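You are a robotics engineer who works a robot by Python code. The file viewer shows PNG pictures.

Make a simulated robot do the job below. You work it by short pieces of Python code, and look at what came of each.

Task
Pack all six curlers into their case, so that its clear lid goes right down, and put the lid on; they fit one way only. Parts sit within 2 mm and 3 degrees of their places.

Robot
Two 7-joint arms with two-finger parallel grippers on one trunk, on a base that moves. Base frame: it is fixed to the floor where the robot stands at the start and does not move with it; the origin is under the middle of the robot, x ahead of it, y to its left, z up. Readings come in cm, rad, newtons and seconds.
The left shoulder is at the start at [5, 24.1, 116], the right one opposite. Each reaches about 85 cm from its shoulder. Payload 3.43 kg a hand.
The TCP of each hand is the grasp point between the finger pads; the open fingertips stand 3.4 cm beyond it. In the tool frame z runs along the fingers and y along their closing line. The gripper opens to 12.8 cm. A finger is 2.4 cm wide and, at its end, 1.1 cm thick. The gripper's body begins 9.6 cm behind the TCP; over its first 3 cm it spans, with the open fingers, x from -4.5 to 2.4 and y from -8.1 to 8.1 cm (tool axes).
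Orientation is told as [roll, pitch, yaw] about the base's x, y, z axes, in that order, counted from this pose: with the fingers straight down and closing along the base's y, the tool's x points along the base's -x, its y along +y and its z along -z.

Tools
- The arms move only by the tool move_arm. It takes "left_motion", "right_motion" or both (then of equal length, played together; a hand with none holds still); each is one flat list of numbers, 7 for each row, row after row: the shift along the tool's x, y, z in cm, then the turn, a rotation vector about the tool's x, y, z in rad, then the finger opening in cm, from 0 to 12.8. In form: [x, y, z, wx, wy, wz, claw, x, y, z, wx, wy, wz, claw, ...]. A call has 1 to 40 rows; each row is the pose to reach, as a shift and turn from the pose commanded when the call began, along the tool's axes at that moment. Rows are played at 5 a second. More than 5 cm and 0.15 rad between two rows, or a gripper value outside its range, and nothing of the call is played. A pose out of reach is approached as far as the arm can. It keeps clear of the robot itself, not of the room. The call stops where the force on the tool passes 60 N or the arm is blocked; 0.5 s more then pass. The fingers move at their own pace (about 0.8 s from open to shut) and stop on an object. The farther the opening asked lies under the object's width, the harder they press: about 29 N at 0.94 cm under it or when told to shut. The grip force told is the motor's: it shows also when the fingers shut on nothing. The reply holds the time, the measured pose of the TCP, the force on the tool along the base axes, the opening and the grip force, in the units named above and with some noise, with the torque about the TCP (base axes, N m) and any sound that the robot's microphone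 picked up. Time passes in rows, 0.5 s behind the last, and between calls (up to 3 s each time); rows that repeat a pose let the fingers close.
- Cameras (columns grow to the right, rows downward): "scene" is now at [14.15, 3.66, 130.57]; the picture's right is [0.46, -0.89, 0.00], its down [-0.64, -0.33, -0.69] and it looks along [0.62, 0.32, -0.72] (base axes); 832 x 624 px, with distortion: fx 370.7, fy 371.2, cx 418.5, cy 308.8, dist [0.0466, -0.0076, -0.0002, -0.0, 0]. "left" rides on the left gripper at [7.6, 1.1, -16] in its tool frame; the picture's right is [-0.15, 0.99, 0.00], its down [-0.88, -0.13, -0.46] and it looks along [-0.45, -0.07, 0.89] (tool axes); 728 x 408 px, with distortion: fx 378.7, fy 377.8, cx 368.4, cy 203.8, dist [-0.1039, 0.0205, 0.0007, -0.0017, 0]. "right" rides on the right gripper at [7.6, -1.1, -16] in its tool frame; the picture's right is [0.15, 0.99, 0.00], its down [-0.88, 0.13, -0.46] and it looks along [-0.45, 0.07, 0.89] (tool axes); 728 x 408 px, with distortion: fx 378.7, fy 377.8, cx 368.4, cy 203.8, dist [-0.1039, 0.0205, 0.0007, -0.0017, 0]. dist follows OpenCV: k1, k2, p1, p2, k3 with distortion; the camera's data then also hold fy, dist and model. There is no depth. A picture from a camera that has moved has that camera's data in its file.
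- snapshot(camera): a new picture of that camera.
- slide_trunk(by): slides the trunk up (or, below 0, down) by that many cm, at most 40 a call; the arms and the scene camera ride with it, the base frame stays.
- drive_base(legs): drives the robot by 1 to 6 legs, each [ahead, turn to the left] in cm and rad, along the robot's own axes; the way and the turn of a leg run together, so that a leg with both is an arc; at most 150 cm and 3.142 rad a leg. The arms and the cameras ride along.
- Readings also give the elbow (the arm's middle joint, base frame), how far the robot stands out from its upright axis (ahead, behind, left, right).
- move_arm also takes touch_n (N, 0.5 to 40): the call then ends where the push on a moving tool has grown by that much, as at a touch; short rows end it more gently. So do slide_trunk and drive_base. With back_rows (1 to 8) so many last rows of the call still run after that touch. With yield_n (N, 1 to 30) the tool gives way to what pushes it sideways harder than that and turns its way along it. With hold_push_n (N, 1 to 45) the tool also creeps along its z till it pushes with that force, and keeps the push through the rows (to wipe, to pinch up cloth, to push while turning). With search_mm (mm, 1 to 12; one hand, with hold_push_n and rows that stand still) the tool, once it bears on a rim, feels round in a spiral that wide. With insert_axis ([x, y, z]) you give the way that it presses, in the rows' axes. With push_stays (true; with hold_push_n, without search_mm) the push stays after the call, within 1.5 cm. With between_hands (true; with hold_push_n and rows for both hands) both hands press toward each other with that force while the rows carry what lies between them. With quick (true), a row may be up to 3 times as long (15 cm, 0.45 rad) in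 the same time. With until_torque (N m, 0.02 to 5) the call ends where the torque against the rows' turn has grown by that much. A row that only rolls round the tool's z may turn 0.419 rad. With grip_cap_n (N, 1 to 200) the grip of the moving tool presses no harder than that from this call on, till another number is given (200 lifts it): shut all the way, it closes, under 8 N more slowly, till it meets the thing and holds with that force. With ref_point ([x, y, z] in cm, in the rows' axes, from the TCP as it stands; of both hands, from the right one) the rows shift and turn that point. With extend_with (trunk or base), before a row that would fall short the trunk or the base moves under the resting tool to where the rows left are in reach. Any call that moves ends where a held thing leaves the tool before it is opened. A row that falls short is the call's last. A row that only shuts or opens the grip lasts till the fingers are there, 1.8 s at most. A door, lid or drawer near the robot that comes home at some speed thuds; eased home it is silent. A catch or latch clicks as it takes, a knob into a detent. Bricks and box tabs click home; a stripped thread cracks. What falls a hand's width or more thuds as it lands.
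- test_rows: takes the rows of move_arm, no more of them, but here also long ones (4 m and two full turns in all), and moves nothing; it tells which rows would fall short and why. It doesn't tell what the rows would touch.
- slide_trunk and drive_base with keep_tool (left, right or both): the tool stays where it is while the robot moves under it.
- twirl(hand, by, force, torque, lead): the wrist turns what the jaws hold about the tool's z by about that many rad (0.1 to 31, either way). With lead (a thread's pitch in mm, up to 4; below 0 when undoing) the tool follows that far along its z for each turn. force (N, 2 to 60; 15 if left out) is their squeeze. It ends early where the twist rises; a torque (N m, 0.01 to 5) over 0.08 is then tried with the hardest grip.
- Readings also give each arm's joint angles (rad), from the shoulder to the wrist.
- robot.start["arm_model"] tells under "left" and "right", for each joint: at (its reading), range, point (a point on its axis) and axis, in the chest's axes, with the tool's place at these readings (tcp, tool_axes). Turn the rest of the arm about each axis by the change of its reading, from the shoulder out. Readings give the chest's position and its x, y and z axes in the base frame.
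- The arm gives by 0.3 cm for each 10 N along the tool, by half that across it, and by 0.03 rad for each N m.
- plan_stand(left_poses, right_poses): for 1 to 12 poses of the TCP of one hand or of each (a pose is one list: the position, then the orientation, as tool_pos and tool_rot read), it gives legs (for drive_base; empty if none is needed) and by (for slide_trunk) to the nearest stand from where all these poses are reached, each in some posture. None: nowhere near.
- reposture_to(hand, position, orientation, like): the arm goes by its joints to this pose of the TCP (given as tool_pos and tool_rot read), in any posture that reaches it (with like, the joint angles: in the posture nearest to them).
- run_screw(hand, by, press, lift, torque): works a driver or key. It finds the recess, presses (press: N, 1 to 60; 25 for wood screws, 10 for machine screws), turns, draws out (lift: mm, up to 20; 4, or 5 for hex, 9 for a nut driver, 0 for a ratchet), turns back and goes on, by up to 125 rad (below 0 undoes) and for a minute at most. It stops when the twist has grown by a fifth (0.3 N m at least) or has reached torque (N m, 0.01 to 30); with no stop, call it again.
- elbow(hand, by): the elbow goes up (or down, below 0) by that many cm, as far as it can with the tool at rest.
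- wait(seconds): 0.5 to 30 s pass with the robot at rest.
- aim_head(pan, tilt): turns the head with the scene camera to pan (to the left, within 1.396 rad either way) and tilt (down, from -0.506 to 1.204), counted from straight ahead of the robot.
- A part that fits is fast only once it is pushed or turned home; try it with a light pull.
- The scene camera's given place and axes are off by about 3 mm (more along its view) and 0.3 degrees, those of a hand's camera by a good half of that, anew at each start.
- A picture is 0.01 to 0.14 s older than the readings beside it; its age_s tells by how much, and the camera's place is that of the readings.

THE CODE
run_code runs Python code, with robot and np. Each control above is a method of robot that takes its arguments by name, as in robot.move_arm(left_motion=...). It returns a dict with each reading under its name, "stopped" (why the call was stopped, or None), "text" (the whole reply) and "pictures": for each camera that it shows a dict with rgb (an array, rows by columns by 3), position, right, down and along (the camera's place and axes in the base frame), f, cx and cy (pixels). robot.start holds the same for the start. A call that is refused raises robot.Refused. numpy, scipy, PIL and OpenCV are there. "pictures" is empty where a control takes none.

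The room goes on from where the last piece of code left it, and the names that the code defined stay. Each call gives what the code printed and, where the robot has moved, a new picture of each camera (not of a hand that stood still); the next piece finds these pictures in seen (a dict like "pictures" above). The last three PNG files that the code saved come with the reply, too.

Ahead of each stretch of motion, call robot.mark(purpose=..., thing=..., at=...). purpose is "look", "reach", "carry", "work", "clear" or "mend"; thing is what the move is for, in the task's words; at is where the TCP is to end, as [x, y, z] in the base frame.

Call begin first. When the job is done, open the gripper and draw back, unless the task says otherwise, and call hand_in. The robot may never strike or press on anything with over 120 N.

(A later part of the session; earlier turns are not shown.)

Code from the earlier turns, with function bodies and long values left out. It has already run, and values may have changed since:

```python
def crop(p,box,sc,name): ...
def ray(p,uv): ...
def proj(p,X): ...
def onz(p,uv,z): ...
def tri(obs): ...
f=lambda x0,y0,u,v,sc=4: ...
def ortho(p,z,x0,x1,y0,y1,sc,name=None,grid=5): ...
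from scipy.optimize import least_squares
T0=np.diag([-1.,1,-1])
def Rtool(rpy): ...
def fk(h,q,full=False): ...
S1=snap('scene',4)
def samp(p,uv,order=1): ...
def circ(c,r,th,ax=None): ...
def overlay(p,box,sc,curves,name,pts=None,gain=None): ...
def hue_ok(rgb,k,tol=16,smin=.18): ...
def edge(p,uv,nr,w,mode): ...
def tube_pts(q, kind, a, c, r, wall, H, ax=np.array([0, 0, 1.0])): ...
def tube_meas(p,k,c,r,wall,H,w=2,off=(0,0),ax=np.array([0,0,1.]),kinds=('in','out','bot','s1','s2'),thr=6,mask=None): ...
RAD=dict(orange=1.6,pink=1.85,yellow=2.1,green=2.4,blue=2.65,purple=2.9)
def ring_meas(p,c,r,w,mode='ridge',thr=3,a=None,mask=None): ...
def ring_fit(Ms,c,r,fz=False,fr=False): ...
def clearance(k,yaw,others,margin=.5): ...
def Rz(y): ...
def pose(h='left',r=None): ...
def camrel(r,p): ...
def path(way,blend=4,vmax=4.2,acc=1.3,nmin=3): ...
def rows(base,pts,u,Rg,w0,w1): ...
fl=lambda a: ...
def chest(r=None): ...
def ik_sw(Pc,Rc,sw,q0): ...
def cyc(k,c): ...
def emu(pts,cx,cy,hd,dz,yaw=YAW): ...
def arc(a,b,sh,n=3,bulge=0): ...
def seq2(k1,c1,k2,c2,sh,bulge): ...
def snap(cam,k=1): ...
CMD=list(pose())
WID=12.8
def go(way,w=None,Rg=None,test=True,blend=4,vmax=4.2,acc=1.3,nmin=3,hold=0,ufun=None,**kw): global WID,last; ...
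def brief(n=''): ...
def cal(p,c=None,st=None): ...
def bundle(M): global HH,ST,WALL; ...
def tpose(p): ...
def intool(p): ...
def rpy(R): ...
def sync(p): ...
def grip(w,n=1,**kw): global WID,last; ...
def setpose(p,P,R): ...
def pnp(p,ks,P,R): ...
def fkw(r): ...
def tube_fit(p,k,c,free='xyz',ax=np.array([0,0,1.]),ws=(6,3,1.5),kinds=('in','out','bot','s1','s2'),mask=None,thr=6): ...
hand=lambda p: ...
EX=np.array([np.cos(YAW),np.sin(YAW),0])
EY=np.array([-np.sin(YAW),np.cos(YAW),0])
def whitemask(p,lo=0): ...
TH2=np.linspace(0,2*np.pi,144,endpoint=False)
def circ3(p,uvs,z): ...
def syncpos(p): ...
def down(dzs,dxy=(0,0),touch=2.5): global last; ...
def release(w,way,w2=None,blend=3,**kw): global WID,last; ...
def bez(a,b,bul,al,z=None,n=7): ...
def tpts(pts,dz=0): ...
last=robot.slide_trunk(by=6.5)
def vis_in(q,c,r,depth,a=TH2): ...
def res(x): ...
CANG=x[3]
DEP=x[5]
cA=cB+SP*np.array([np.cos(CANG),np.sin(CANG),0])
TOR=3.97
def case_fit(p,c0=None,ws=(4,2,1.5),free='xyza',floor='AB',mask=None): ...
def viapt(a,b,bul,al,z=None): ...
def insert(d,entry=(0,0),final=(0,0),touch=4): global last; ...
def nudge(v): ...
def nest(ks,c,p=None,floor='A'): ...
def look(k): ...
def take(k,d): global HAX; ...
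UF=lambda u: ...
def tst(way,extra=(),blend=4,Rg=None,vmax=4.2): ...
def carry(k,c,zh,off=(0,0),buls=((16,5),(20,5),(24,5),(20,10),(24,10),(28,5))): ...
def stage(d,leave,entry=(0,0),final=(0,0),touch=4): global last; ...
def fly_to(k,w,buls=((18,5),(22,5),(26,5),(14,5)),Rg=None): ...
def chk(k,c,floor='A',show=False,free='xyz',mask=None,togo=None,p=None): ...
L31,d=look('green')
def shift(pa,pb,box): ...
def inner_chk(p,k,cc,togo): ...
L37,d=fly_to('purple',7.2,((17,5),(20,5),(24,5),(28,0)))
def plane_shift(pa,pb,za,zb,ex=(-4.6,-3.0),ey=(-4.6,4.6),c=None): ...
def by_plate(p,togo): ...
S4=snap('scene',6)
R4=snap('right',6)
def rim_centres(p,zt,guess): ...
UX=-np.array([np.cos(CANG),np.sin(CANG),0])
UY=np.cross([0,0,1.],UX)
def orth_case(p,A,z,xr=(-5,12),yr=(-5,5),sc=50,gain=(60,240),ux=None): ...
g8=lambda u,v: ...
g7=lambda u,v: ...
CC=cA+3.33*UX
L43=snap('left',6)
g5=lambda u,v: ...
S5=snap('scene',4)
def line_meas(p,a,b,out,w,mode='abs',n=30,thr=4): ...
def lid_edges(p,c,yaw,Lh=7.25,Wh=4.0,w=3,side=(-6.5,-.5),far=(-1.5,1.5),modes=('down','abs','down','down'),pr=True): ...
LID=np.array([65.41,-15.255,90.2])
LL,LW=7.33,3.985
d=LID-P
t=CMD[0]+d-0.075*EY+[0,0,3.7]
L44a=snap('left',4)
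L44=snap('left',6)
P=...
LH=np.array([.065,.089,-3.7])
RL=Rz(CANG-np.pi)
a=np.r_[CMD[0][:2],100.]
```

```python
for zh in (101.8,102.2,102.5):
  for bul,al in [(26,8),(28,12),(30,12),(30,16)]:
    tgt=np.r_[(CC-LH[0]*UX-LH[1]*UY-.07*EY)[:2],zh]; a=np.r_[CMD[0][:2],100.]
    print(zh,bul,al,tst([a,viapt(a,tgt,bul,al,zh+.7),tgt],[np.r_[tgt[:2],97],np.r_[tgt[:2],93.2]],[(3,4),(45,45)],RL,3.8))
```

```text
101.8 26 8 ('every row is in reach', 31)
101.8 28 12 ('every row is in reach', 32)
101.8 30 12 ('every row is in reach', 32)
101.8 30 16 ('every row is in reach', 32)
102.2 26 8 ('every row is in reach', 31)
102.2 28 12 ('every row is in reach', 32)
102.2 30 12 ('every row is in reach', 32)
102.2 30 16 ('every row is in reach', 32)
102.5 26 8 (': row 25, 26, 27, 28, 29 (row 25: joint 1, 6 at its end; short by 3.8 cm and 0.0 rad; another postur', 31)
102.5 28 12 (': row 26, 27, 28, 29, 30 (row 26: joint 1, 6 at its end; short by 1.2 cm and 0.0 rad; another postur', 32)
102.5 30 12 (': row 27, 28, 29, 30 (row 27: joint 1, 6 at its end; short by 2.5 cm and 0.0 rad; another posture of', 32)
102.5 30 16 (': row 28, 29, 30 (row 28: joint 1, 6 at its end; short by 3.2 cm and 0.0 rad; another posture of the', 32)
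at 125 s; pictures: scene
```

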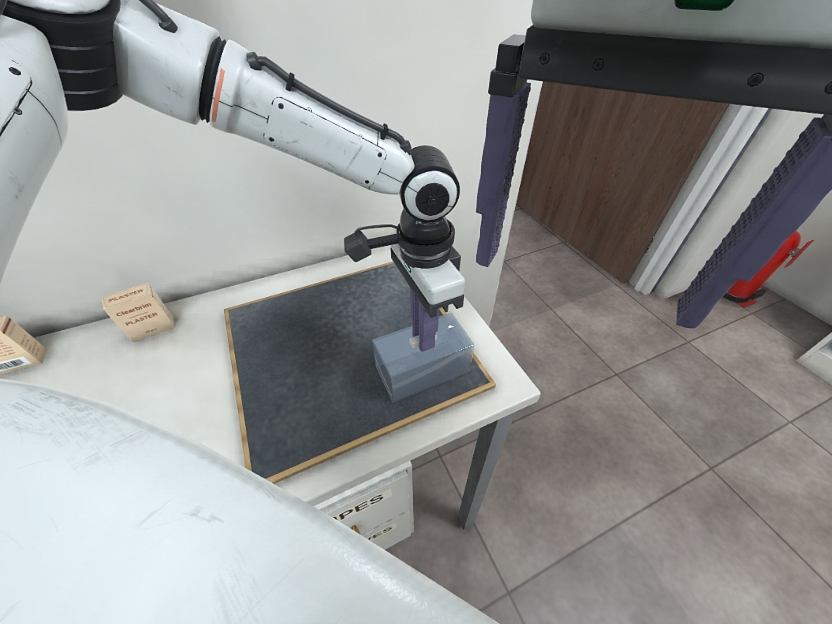

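```python
zh=101.9; tgt=np.r_[(CC-LH[0]*UX-LH[1]*UY-.07*EY)[:2],zh]; a=np.r_[CMD[0][:2],100.]
v=viapt(a,tgt,28,12,zh+.6); u_=(v-tgt)/np.linalg.norm(v-tgt); pre=tgt+12.5*u_; print(pre,(pre-tgt)@EY)
print(tst([a,v,pre],[tgt,np.r_[tgt[:2],93.2]],[(3,4),(45,45)],RL,3.8))
robot.mark(purpose='carry',thing='clear lid',at=fl(np.r_[tgt[:2],93.7]))
go([a,v,pre],Rg=RL,blend=[(3,4),(45,45)],vmax=3.8,acc=1.1,ufun=UF)
L45=snap('left',4); P,R=tpose(L45); print(P,rpy(R))
lid_edges(hand(L45),LH,0,LL,LW,w=3,side=(-6.5,-1.8),far=(-.8,.3),modes=('abs',)*4)
lid_edges(hand(L44),LH,0,LL,LW,w=3,side=(-6.5,-1.8),far=(-.8,.3))
print(shift(L44,L45,(345,122,385,150)),shift(L44,L45,(360,195,384,218)))
overlay(cal(L45),(180,0,480,290),4,[],'a.png');
```

```text
[ 40.214   56.6905 102.0779] 8.626733618287675
('every row is in reach', 29)
27 t 130.7 stop None cmd [ 40.214   56.6905 102.0779] pos [40.35, 56.71, 101.8] [0.002, 0.002, -1.147] F [0.4, -0.3, -0.5] T [0.02, 0.02, 0.02] w 1.35 18.1 q [-1.166, 0.688, 1.826, 1.37, 1.126, -1.986, -1.881] chest [14.16, -10.94, 122.59] {}
[ 40.4799  56.7746 101.8924] [-0.0004  0.0011 -1.1457]
{'near': (-7.309, -0.0045, 30.0), 'far': (7.326, 0.0006, 30.0), 'left': (3.984, 0.0043, 30.0), 'right': (-3.984, 0.0791, 28.0)}
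{'near': (-7.324, 0.0001, 30.0), 'far': (7.33, 0.004, 29.0), 'left': (3.981, -0.0003, 30.0), 'right': (-3.979, -0.0014, 30.0)}
[-0.2593  0.3185] [0.1869 2.4769]
at 131 s; pictures: scene, left, a.png
```

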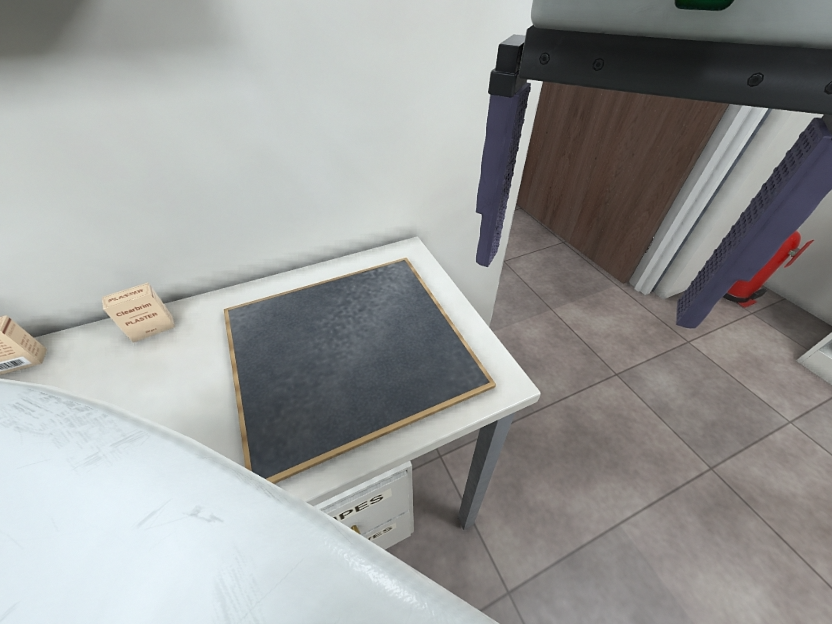

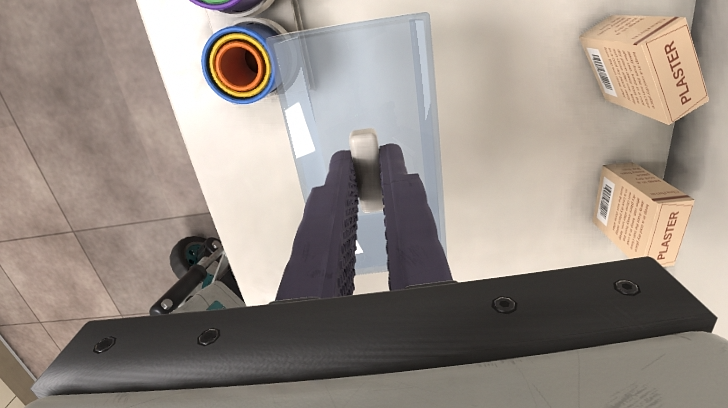

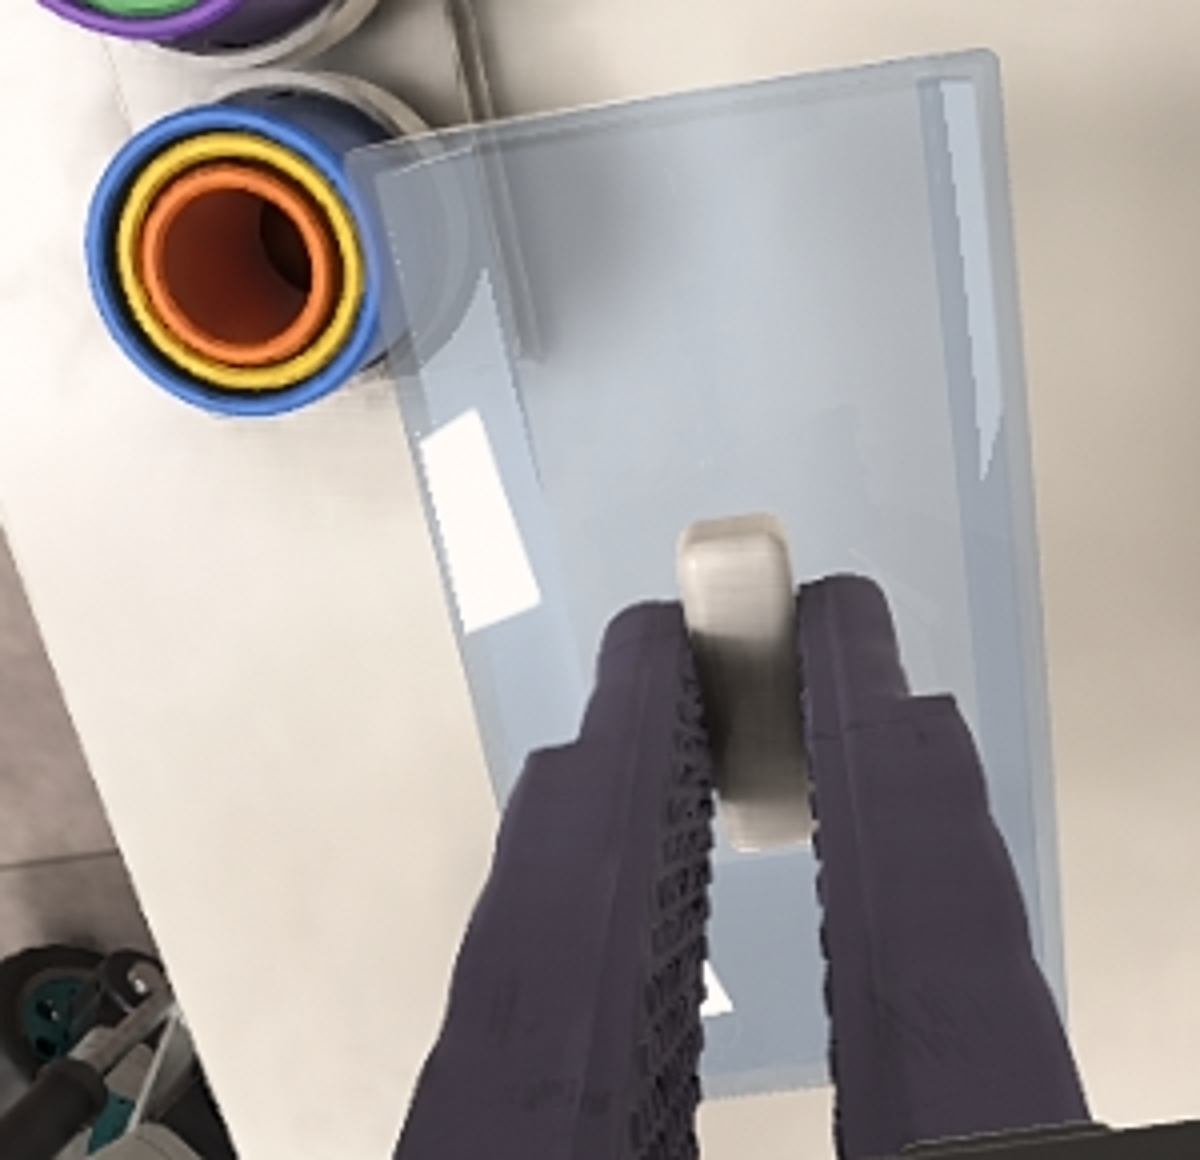

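```python
RL=Rz(CANG-np.pi+.003)
go([tgt],Rg=RL,vmax=2.5,acc=.8)
def lid_chk(show=True):
    p=snap('left',6); P,R=tpose(p); zr=P[2]-(last['left_tool_pos'][2]-89.85)-.6876-TOR
    bot=P+R@T0@(LH+np.array([.0016*7.5,0,-7.5])); print('tcp',P,rpy(R),'lid edge over collar rim %.2f'%(bot[2]-zr))
    lid_edges(hand(p),LH,0,LL,LW,w=2.5,side=(-6.5,-1.8),far=(-.8,.3),modes=('abs',)*4)
    if show: overlay(cal(p),(255,0,465,230),5,[],'a.png',gain=(30,230))
    return p,bot,zr
L46,bot,zr=lid_chk()
```

```text
9 t 132.9 stop None cmd [ 28.6462  61.4238 101.9   ] pos [28.71, 61.45, 101.66] [0.001, -0.003, -1.137] F [0.1, -0.1, -0.6] T [0.02, 0.02, -0.01] w 1.35 18.5 q [-1.164, 0.611, 2.037, 1.138, 0.918, -2.007, -2.276] chest [14.16, -10.94, 122.55] {}
tcp [ 28.672   61.5685 101.652 ] [ 0.0016 -0.0018 -1.1356] lid edge over collar rim 5.27
{'near': (-7.296, 0.0008, 30.0), 'far': (7.319, -0.0043, 29.0), 'left': (3.978, -0.0006, 30.0), 'right': (-3.986, -0.0004, 25.0)}
at 133 s; pictures: scene, left, a.png
```

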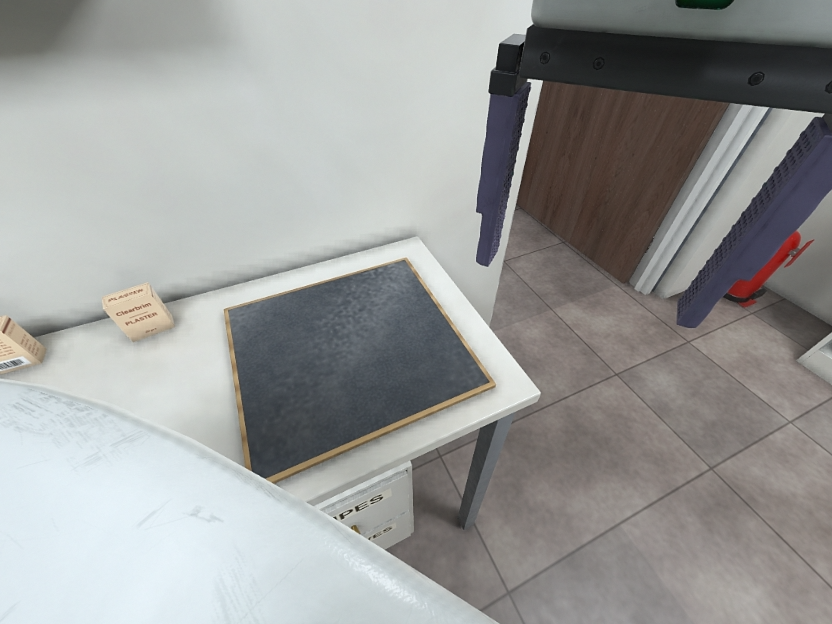

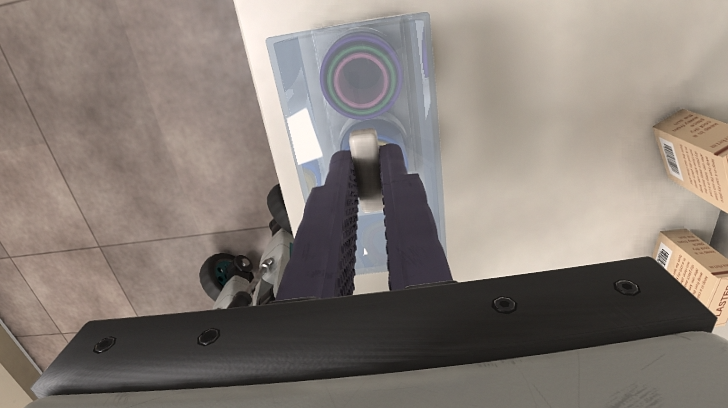

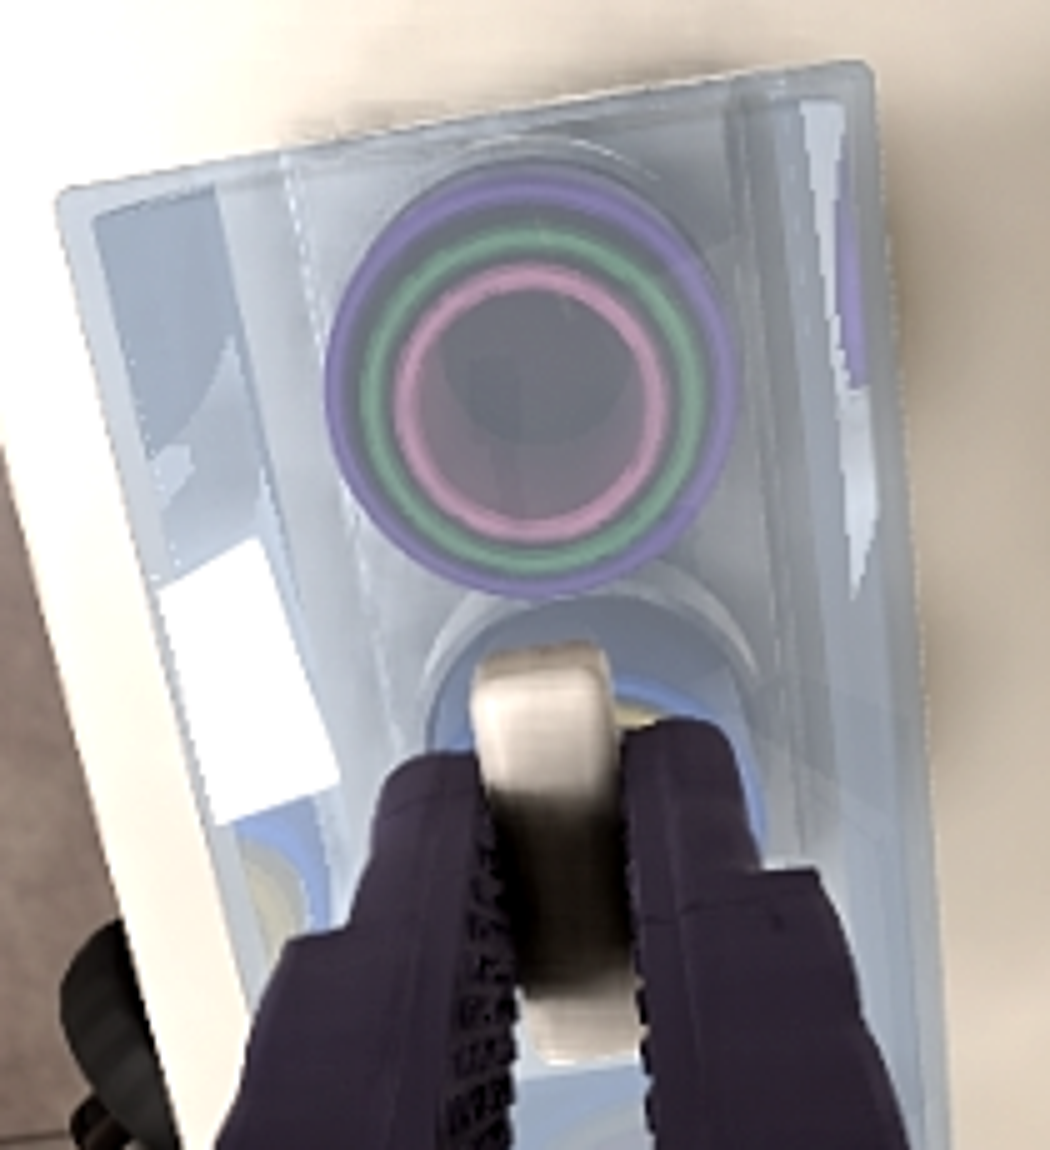

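```python
def through(p,zr,c0=None):
    q=cal(p); o={}
    for k,wv,off in [('pink',np.array([1,-1,0.]),(0.0,-.015)),('green',np.array([-.5,1,-.5]),(0,0))]:
        c=np.r_[(cA if c0 is None else c0)[:2],zr+TOR-.04]; r=RAD[k]-.195
        for it in range(5):
            rr=np.arange(-.4,.401,.02); X=c+(r+rr)[None,:,None]*np.stack([np.cos(TH2),np.sin(TH2),0*TH2],1)[:,None,:]
            rgb=samp(p,proj(q,X).reshape(len(TH2),len(rr),2)); w=rgb@wv+(.5*rgb.mean(2) if k=='pink' else 0); w=(w-w.min(1,keepdims=True))/np.ptp(w,axis=1,keepdims=True)
            w=np.clip(w-.6,0,.25); oo=(w*rr).sum(1)/w.sum(1); A=np.c_[np.cos(TH2),np.sin(TH2),np.ones(len(TH2))]
            z=least_squares(lambda x:A@x-oo,np.zeros(3),loss='soft_l1',f_scale=.02).x; c[:2]+=z[:2]; r+=z[2]
        o[k]=(c-off[0]*UX-off[1]*UY,r); c0=c
    return o
def lid_off(p,bot,zr):
    o=through(p,zr); ds=[]
    for k,(c,r) in o.items():
        d=bot-(c+3.33*UX); ds.append(d); print(k,c,'r-nom %.3f'%(r-RAD[k]+.195),'lid-case UX %.3f UY %.3f'%(d@UX,d@UY))
    d=np.mean(ds,0); d[2]=bot[2]-(zr-DEP); print('edge over step %.2f'%d[2]); return d
d=lid_off(L46,bot,zr)
assert np.linalg.norm(d[:2])<.45
d[:2]*=.6
stage(d,.5,(0,0),(.03,0),touch=3.5)
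L47,bot,zr=lid_chk(); d=lid_off(L47,bot,zr)
```

```text
pink [27.4092 64.4019 89.1144] r-nom -0.012 lid-case UX -0.132 UY 0.076
green [27.4013 64.4297 89.1144] r-nom 0.000 lid-case UX -0.103 UY 0.071
edge over step 7.63
17 t 136.8 stop None cmd [28.6477 61.3141 94.7714] pos [28.85, 61.48, 94.36] [0.001, -0.002, -1.137] F [1.1, -0.4, -0.6] T [-0.01, 0.01, 0.01] w 1.35 17.9 q [-1.042, 0.553, 1.897, 1.138, 0.878, -1.874, -2.292] chest [14.16, -10.94, 122.55] {}
went 7.3 of 7.13
tcp [28.7316 61.5335 94.4735] [ 0.0017 -0.0007 -1.1364] lid edge over collar rim -2.03
{'near': (-7.292, -0.0005, 30.0), 'far': (7.317, 0.0132, 30.0), 'left': (4.012, 0.0048, 30.0), 'right': (-3.988, -0.0009, 24.0)}
pink [27.4338 64.4537 89.2359] r-nom -0.003 lid-case UX -0.050 UY 0.073
green [27.4366 64.4905 89.2359] r-nom 0.008 lid-case UX -0.018 UY 0.055
edge over step 0.33
at 137 s; pictures: scene, left, a.png
```

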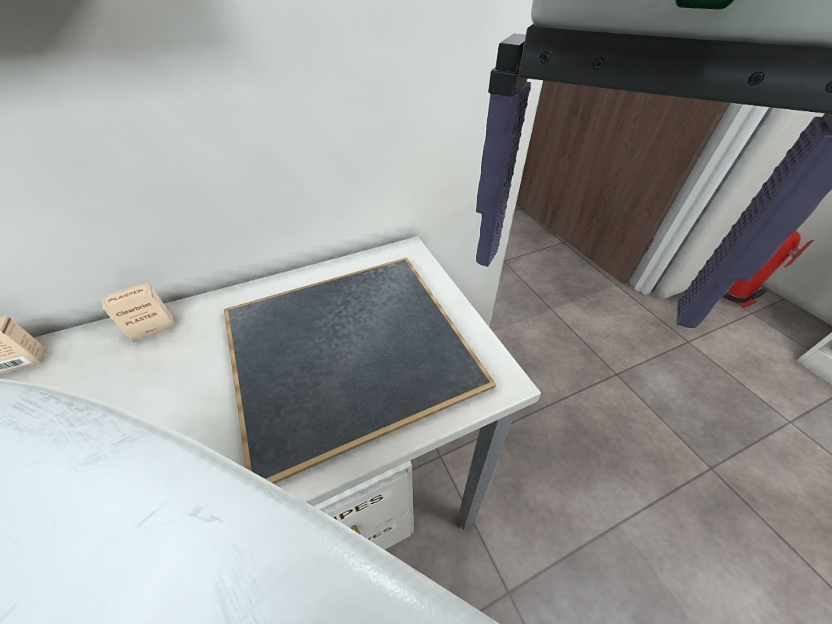

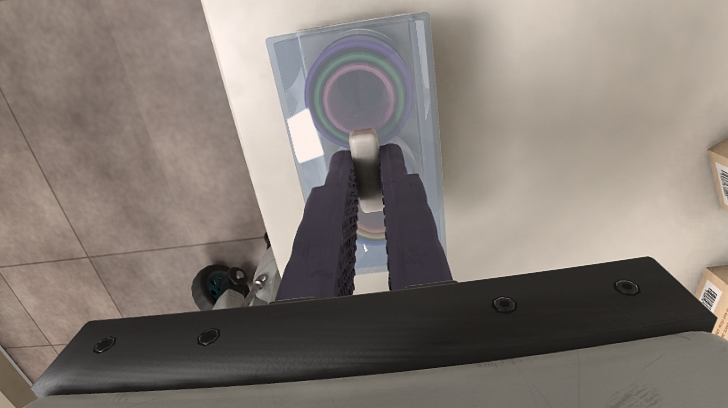

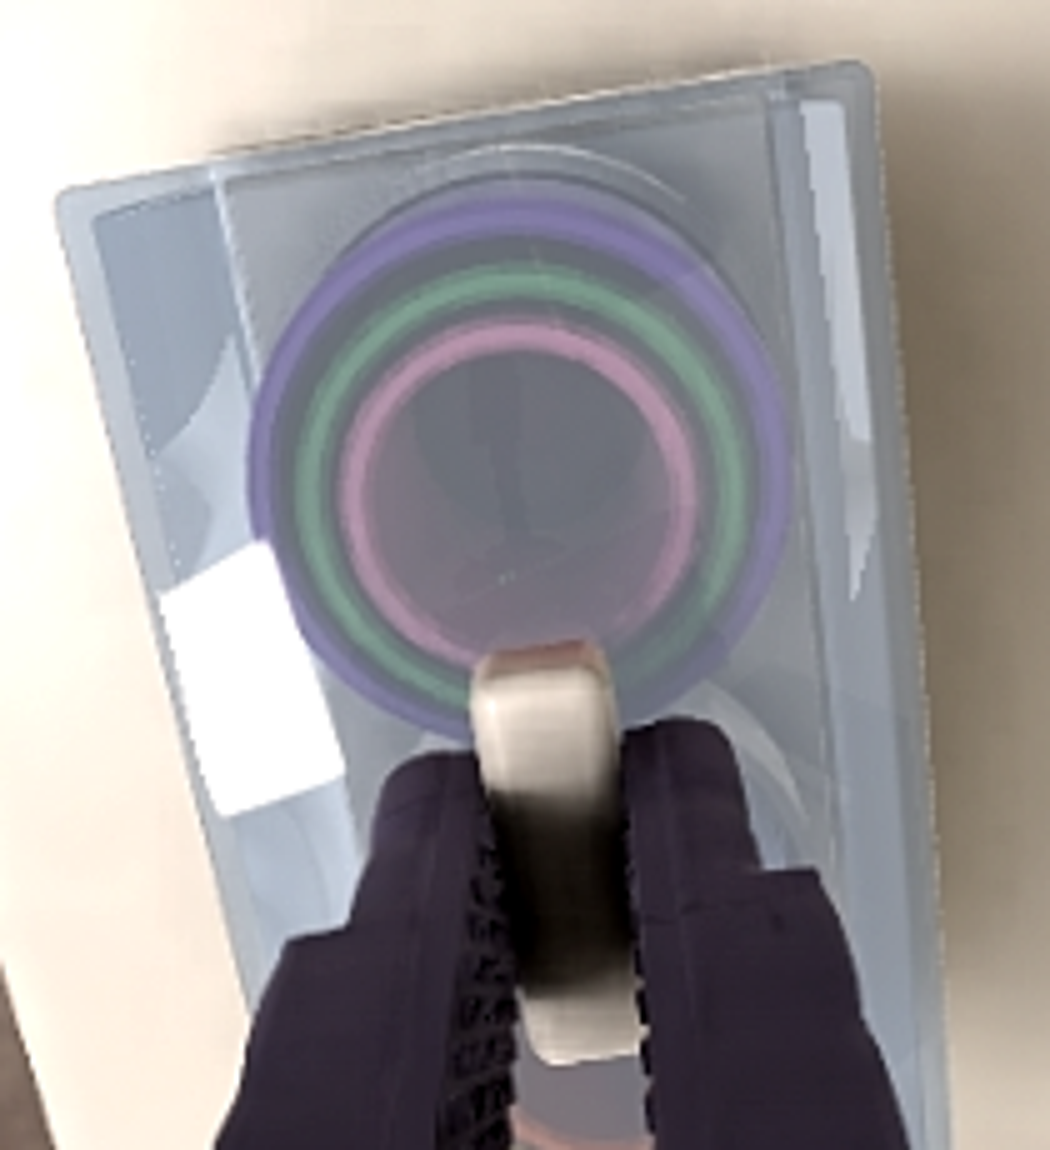

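```python
z0=last['left_tool_pos'][2]
dzs=np.array([.08,.2,.33,.46,.6,.75,.9,1.05,1.2,1.35]); dxy=(0.015*UX-0.03*UY)[:2]
pts=CMD[0]+np.c_[np.outer(np.ones(len(dzs)),dxy),-dzs]; Rg=Rz(CANG-np.pi)
last=robot.move_arm(left_motion=fl(rows(CMD,pts,np.ones(len(pts)),Rg,WID,WID)),touch_n=6)
CMD[0]=CMD[0]+np.r_[dxy,last['left_tool_pos'][2]-z0]; CMD[1]=Rg; brief(); print('went',z0-last['left_tool_pos'][2]); print(last['text'][-400:])
L48,bot,zr=lid_chk(); d=lid_off(L48,bot,zr)
```

```text
t 139.5 stop stopped in row 10 (left hand): the force on the tool changed by as much as was asked; the commanded pose now lies on the row's line, as far along as the tool got cmd [28.6266 61.288  93.9214] pos [28.76, 61.39, 93.51] [0.002, 0.0, -1.139] F [0.6, 0.2, 0.3] T [0.07, 0.07, -0.02] w 1.35 18.4 q [-1.028, 0.545, 1.88, 1.14, 0.873, -1.857, -2.292] chest [14.15, -10.9, 122.51] {}
went 0.8499999999999943
obot x, y, heading: [14.13, -10.86, -0.483]
stands out: [41.8, 28.3, 78.7, 31.1]
chest position: [14.15, -10.9, 122.51]
chest axes: [[0.8855, -0.4647, -0.0001], [0.4647, 0.8855, 0.0001], [0.0, -0.0001, 1.0]]
head pan, tilt: [0.473, 0.806]
stopped in row 10 (left hand): the force on the tool changed by as much as was asked; the commanded pose now lies on the row's line, as far along as the tool got
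tcp [28.7376 61.3163 93.5528] [ 0.0008  0.0008 -1.1378] lid edge over collar rim -2.88
{'near': (-7.291, -0.0011, 30.0), 'far': (7.317, 0.0018, 29.0), 'left': (4.009, 0.0053, 30.0), 'right': (-3.994, 0.0006, 24.0)}
pink [27.4512 64.2788 89.1652] r-nom -0.000 lid-case UX -0.033 UY 0.035
green [27.4504 64.3059 89.1652] r-nom 0.017 lid-case UX -0.008 UY 0.024
edge over step -0.52
at 140 s; pictures: scene, left, a.png
```

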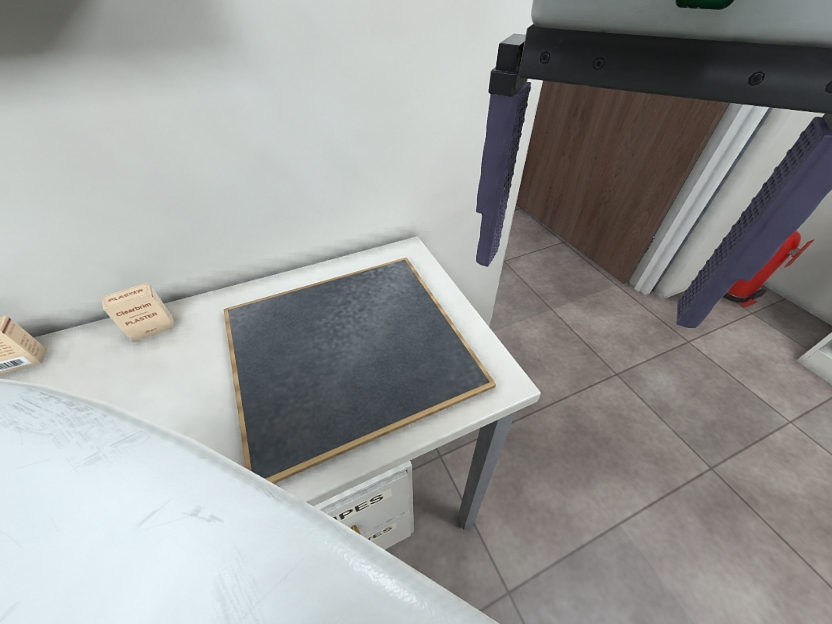

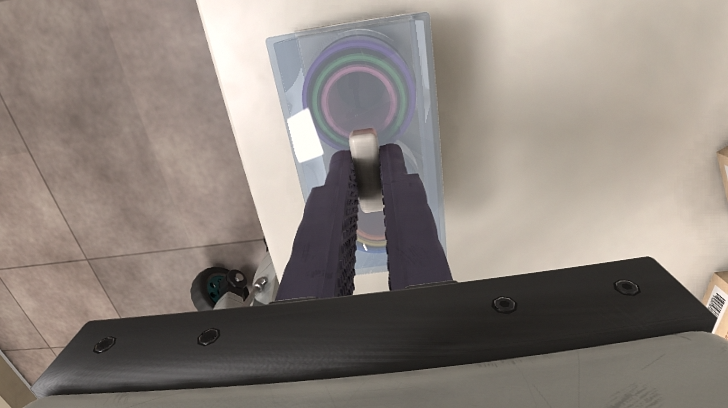

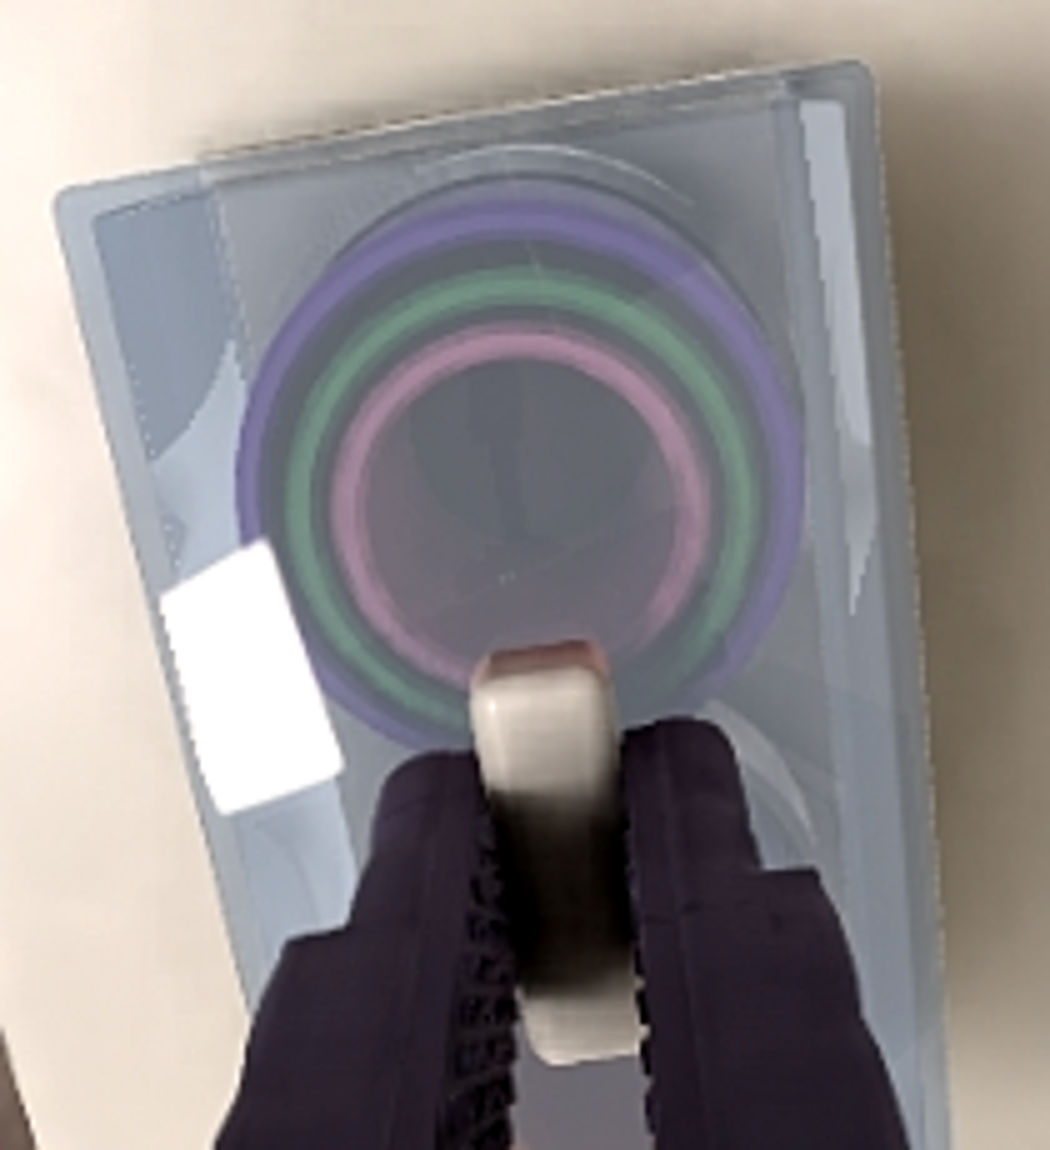

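```python
q=cal(S1); cA1,rA1=cA.copy(),3.33
cA1[:2]=onz(q,f(70,290,353,283,8),cA[2])[0][:2]
for w in (3,2,1.5): cA1,rA1,e,nn=ring_fit([ring_meas(S1,cA1,rA1,w)],cA1,rA1,fz=True)
c1=cA1+3.33*UX
def rect(c,Lh,Wh,z,n=25):
    t=np.linspace(-1,1,n)[:,None]; c=np.r_[c[:2],z]
    return np.r_[c+t*Lh*UX-Wh*UY,c+Lh*UX+t*Wh*UY]
overlay(q,(75,305,210,370),9,[rect(c1,6.98,3.64,cA[2]-DEP),rect(c1,7.33,4.0,cA[2]-DEP-.5)],'a.png',gain=(100,240));
robot.mark(purpose='work',thing='clear lid',at=fl(CMD[0]))
z0=last['left_tool_pos'][2]
down([.15,.3,.45,.6,.75,.9,1.05],touch=14); print('went',z0-last['left_tool_pos'][2]); print([l for l in last['text'].split('\n') if 'sound' in l or 'hear' in l or 'click' in l])
L49,bot,zr=lid_chk(False); d=lid_off(L49,bot,zr)
```

```text
7 t 141.3 stop stopped in row 6 (left hand): the force on the tool changed by as much as was asked; the commanded pose now lies on the row's line, as far along as the tool got cmd [28.6266 61.288  93.9114] pos [28.74, 61.44, 93.5] [0.002, -0.002, -1.135] F [0.0, 0.8, 3.0] T [0.13, 0.03, 0.01] w 1.35 18.1 q [-1.03, 0.546, 1.878, 1.136, 0.874, -1.854, -2.292] chest [14.14, -10.91, 122.51] {}
went 0.010000000000005116
[]
tcp [28.7148 61.372  93.5511] [ 0.0011  0.001  -1.1372] lid edge over collar rim -2.89
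{'near': (-7.291, -0.0007, 30.0), 'far': (7.319, 0.0181, 30.0), 'left': (4.006, 0.007, 30.0), 'right': (-3.997, -0.0012, 23.0)}
pink [27.4476 64.2874 89.1735] r-nom -0.002 lid-case UX -0.086 UY 0.040
green [27.4431 64.3153 89.1735] r-nom 0.015 lid-case UX -0.059 UY 0.032
edge over step -0.53
at 141 s; pictures: scene, a.png
```

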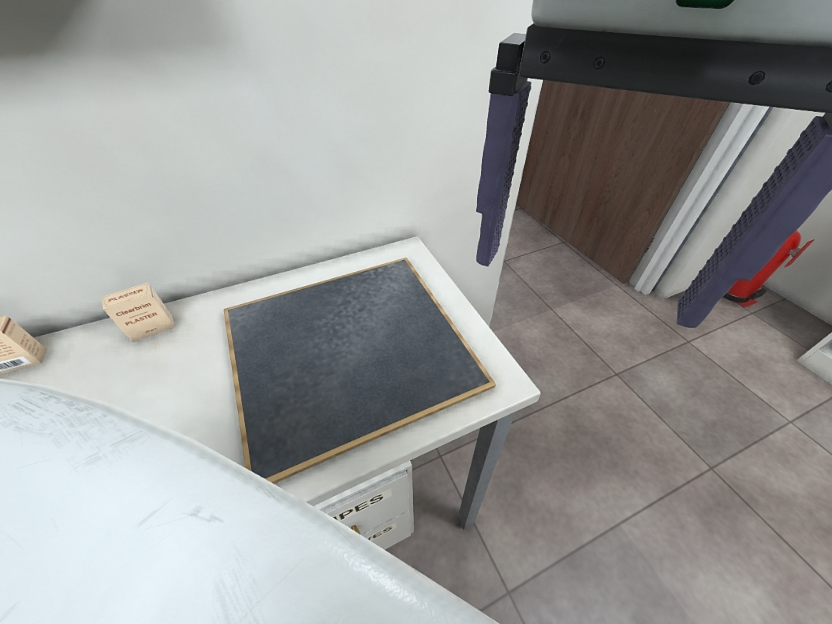

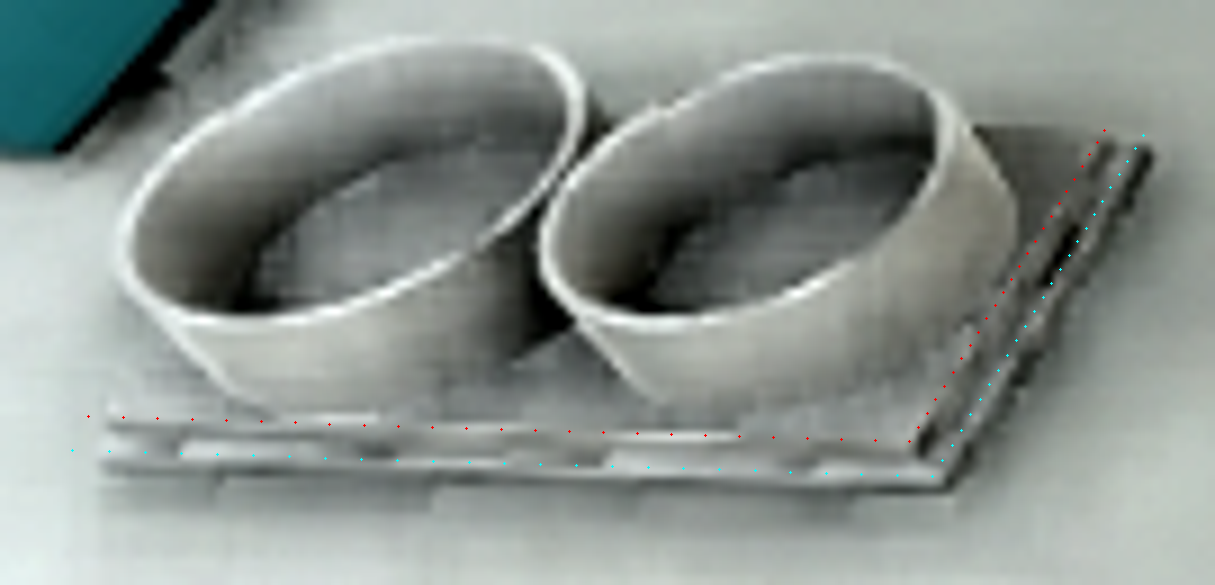

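```python
up=np.r_[CMD[0][:2],100.]
for dy,dx,z_ in [(14,3.5,108),(14,3.5,106),(13,3,104),(13,3,102)]:
    e_=np.r_[(CMD[0]+dy*EY+dx*EX)[:2],z_]; t_=tst([up,e_],(),[(3,3)],CMD[1]); print(e_,t_)
    if 'every row' in t_[0]: break
robot.mark(purpose='clear',thing='clear lid',at=fl(e_))
grip(4.)
L50=snap('left',6); r50=last
go([up,e_],w=9,blend=[(3,3)],ufun=UF)
L51=snap('left',8); r51=last; print(tpose(L51)[0])
overlay(cal(L51),(130,0,330,160),6,[],'a.png',gain=(30,250));
```

```text
[ 42.8355  63.8097 108.    ] (': row 6, 7, 8, 9 (row 6: joint 1, 6 at its end; short by 2.9 cm and 0.0 rad; another posture of the ', 9)
[ 42.8355  63.8097 106.    ] ('every row is in reach', 9)
 t 142.1 stop None cmd [28.6266 61.288  93.9114] pos [28.85, 61.26, 93.47] [0.002, -0.002, -1.135] F [1.3, -1.0, 2.7] T [-0.05, -0.01, 0.02] w 3.93 0.1 q [-1.028, 0.543, 1.878, 1.141, 0.876, -1.855, -2.29] chest [14.15, -10.92, 122.52] {'left_mean force': [0.34, 1.41, 2.77], 'right_mean force': [0.18, -0.14, 0.06]}
9 t 144.4 stop None cmd [ 42.8355  63.8097 106.    ] pos [42.78, 63.97, 105.48] [0.003, 0.0, -1.143] F [0.0, -0.1, -0.1] T [0.0, 0.0, 0.01] w 8.91 0.1 q [-1.164, 1.037, 2.119, 0.812, 0.733, -2.0, -2.211] chest [14.14, -10.89, 122.56] {}
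[ 42.7617  63.849  105.6393]
at 144 s; pictures: scene, left, a.png
```

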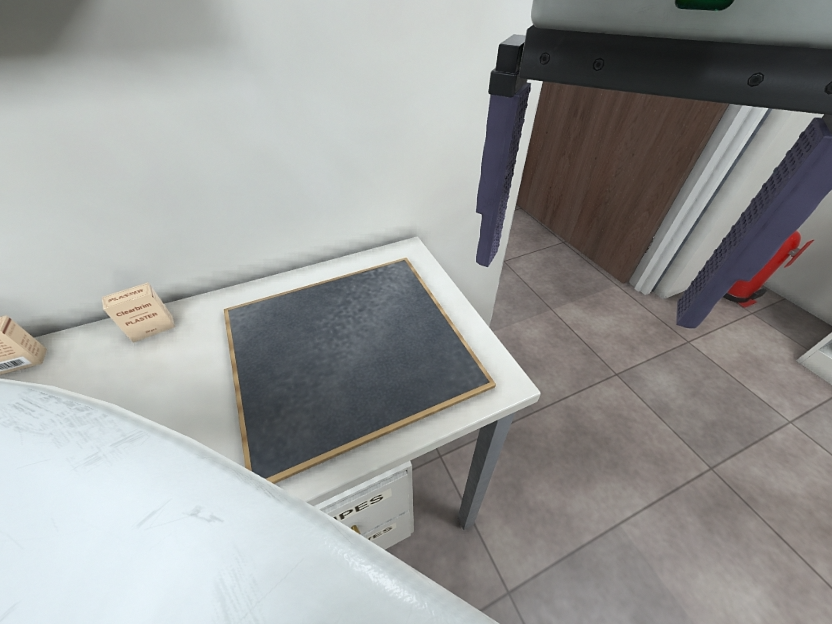

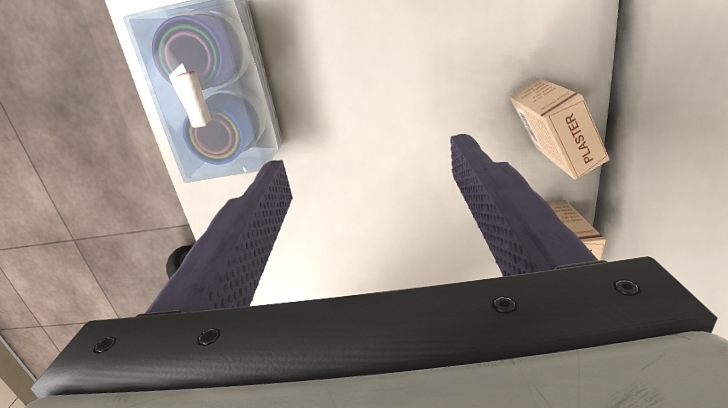

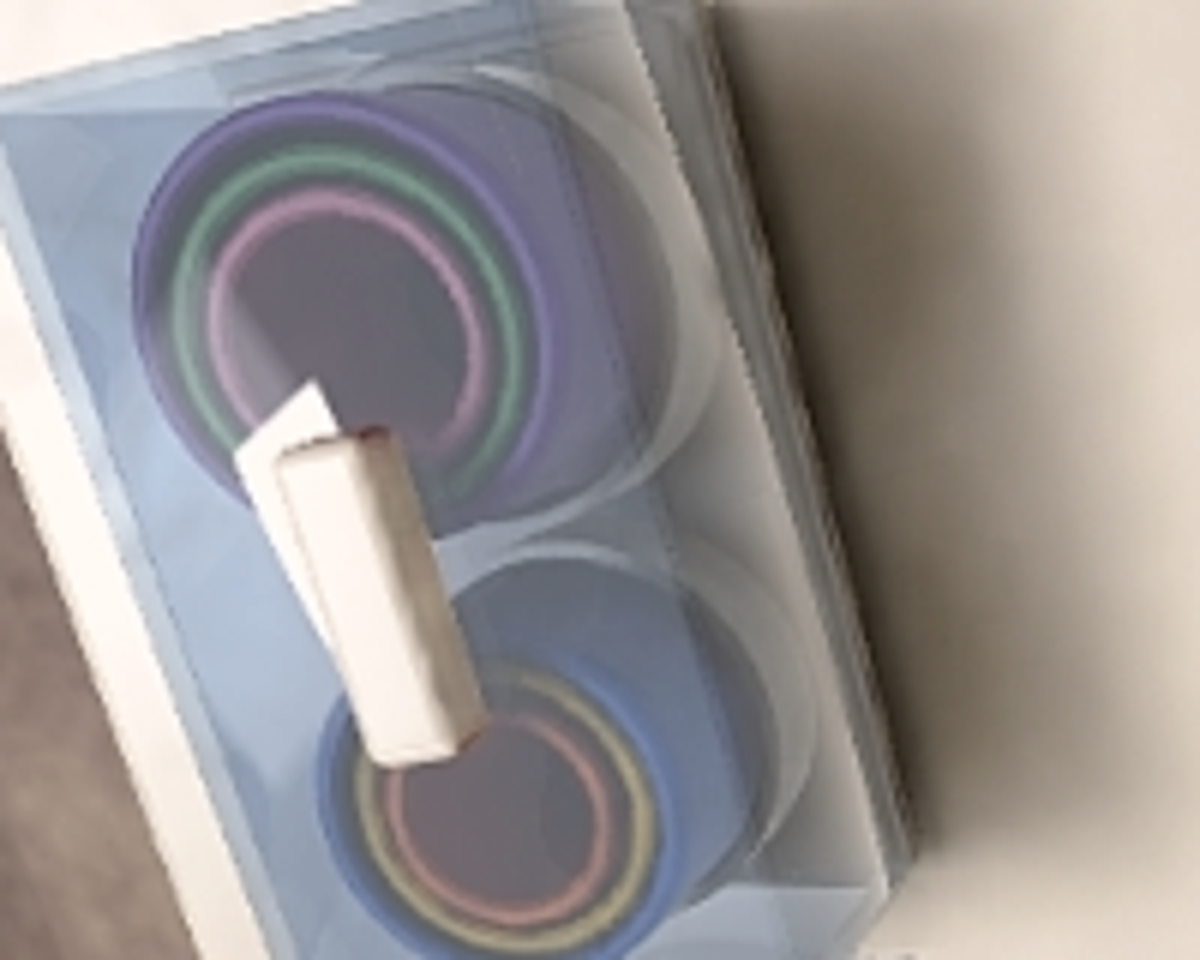

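```python
for p,r_ in ((L50,r50),(L51,r51)):
    P,R=tpose(p); zr=P[2]-(r_['left_tool_pos'][2]-89.85)-.6876-TOR
    o=through(p,zr); A_=np.mean([c for c,r in o.values()],0); print('A',A_,[round(r-RAD[k]+.195,3) for k,(c,r) in o.items()])
    c=A_+3.33*UX; c[2]=zr-2.89+7.5
    lid_edges(p,c,CANG-np.pi,LL,LW,w=3,side=(-6.5,-1.8) if p is L50 else (-6.5,6.5),far=(-.8,.8) if p is L50 else (-3.5,2.5),modes=('abs',)*4)
def box(c,Lh,Wh,z,n=15):
    t=np.linspace(-1,1,n)[:,None]; c=np.r_[c[:2],z]
    return np.r_[c+t*Lh*UX-Wh*UY,c+Lh*UX+t*Wh*UY,c+t*Lh*UX+Wh*UY,c-Lh*UX+t*Wh*UY]
overlay(cal(L51),(110,0,310,195),6,[box(c,LL,LW,c[2]),box(c,LL,LW,c[2]-7.5)],'a.png',gain=(30,250));
```

```text
A [27.4964 64.3949 89.2219] [np.float64(-0.004), np.float64(0.01)]
{'near': (-7.34, 0.0044, 30.0), 'far': (7.24, 0.0123, 30.0), 'left': (4.008, 0.0106, 30.0), 'right': (-3.983, 0.0043, 25.0)}
A [27.3647 64.3534 89.2817] [np.float64(-0.01), np.float64(-0.004)]
{'near': (-7.304, 0.0023, 25.0), 'far': (7.245, 0.0078, 30.0), 'left': (3.972, 0.0047, 28.0), 'right': (-3.921, 0.0016, 30.0)}
at 144 s; pictures: a.png
```

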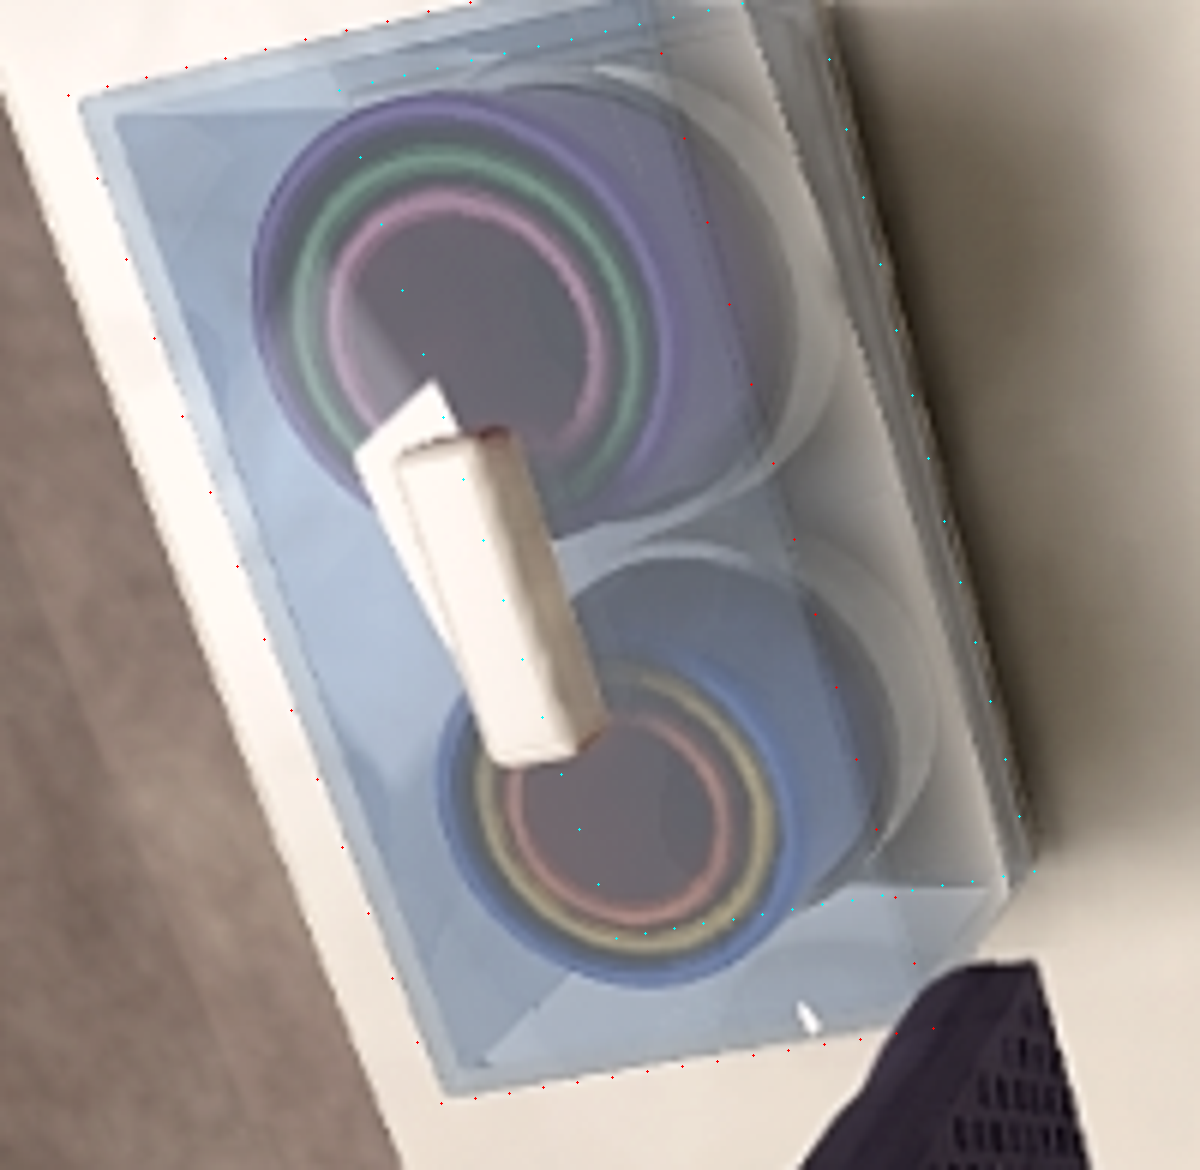

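Request:
hand_in()

```text
Handed in.
```

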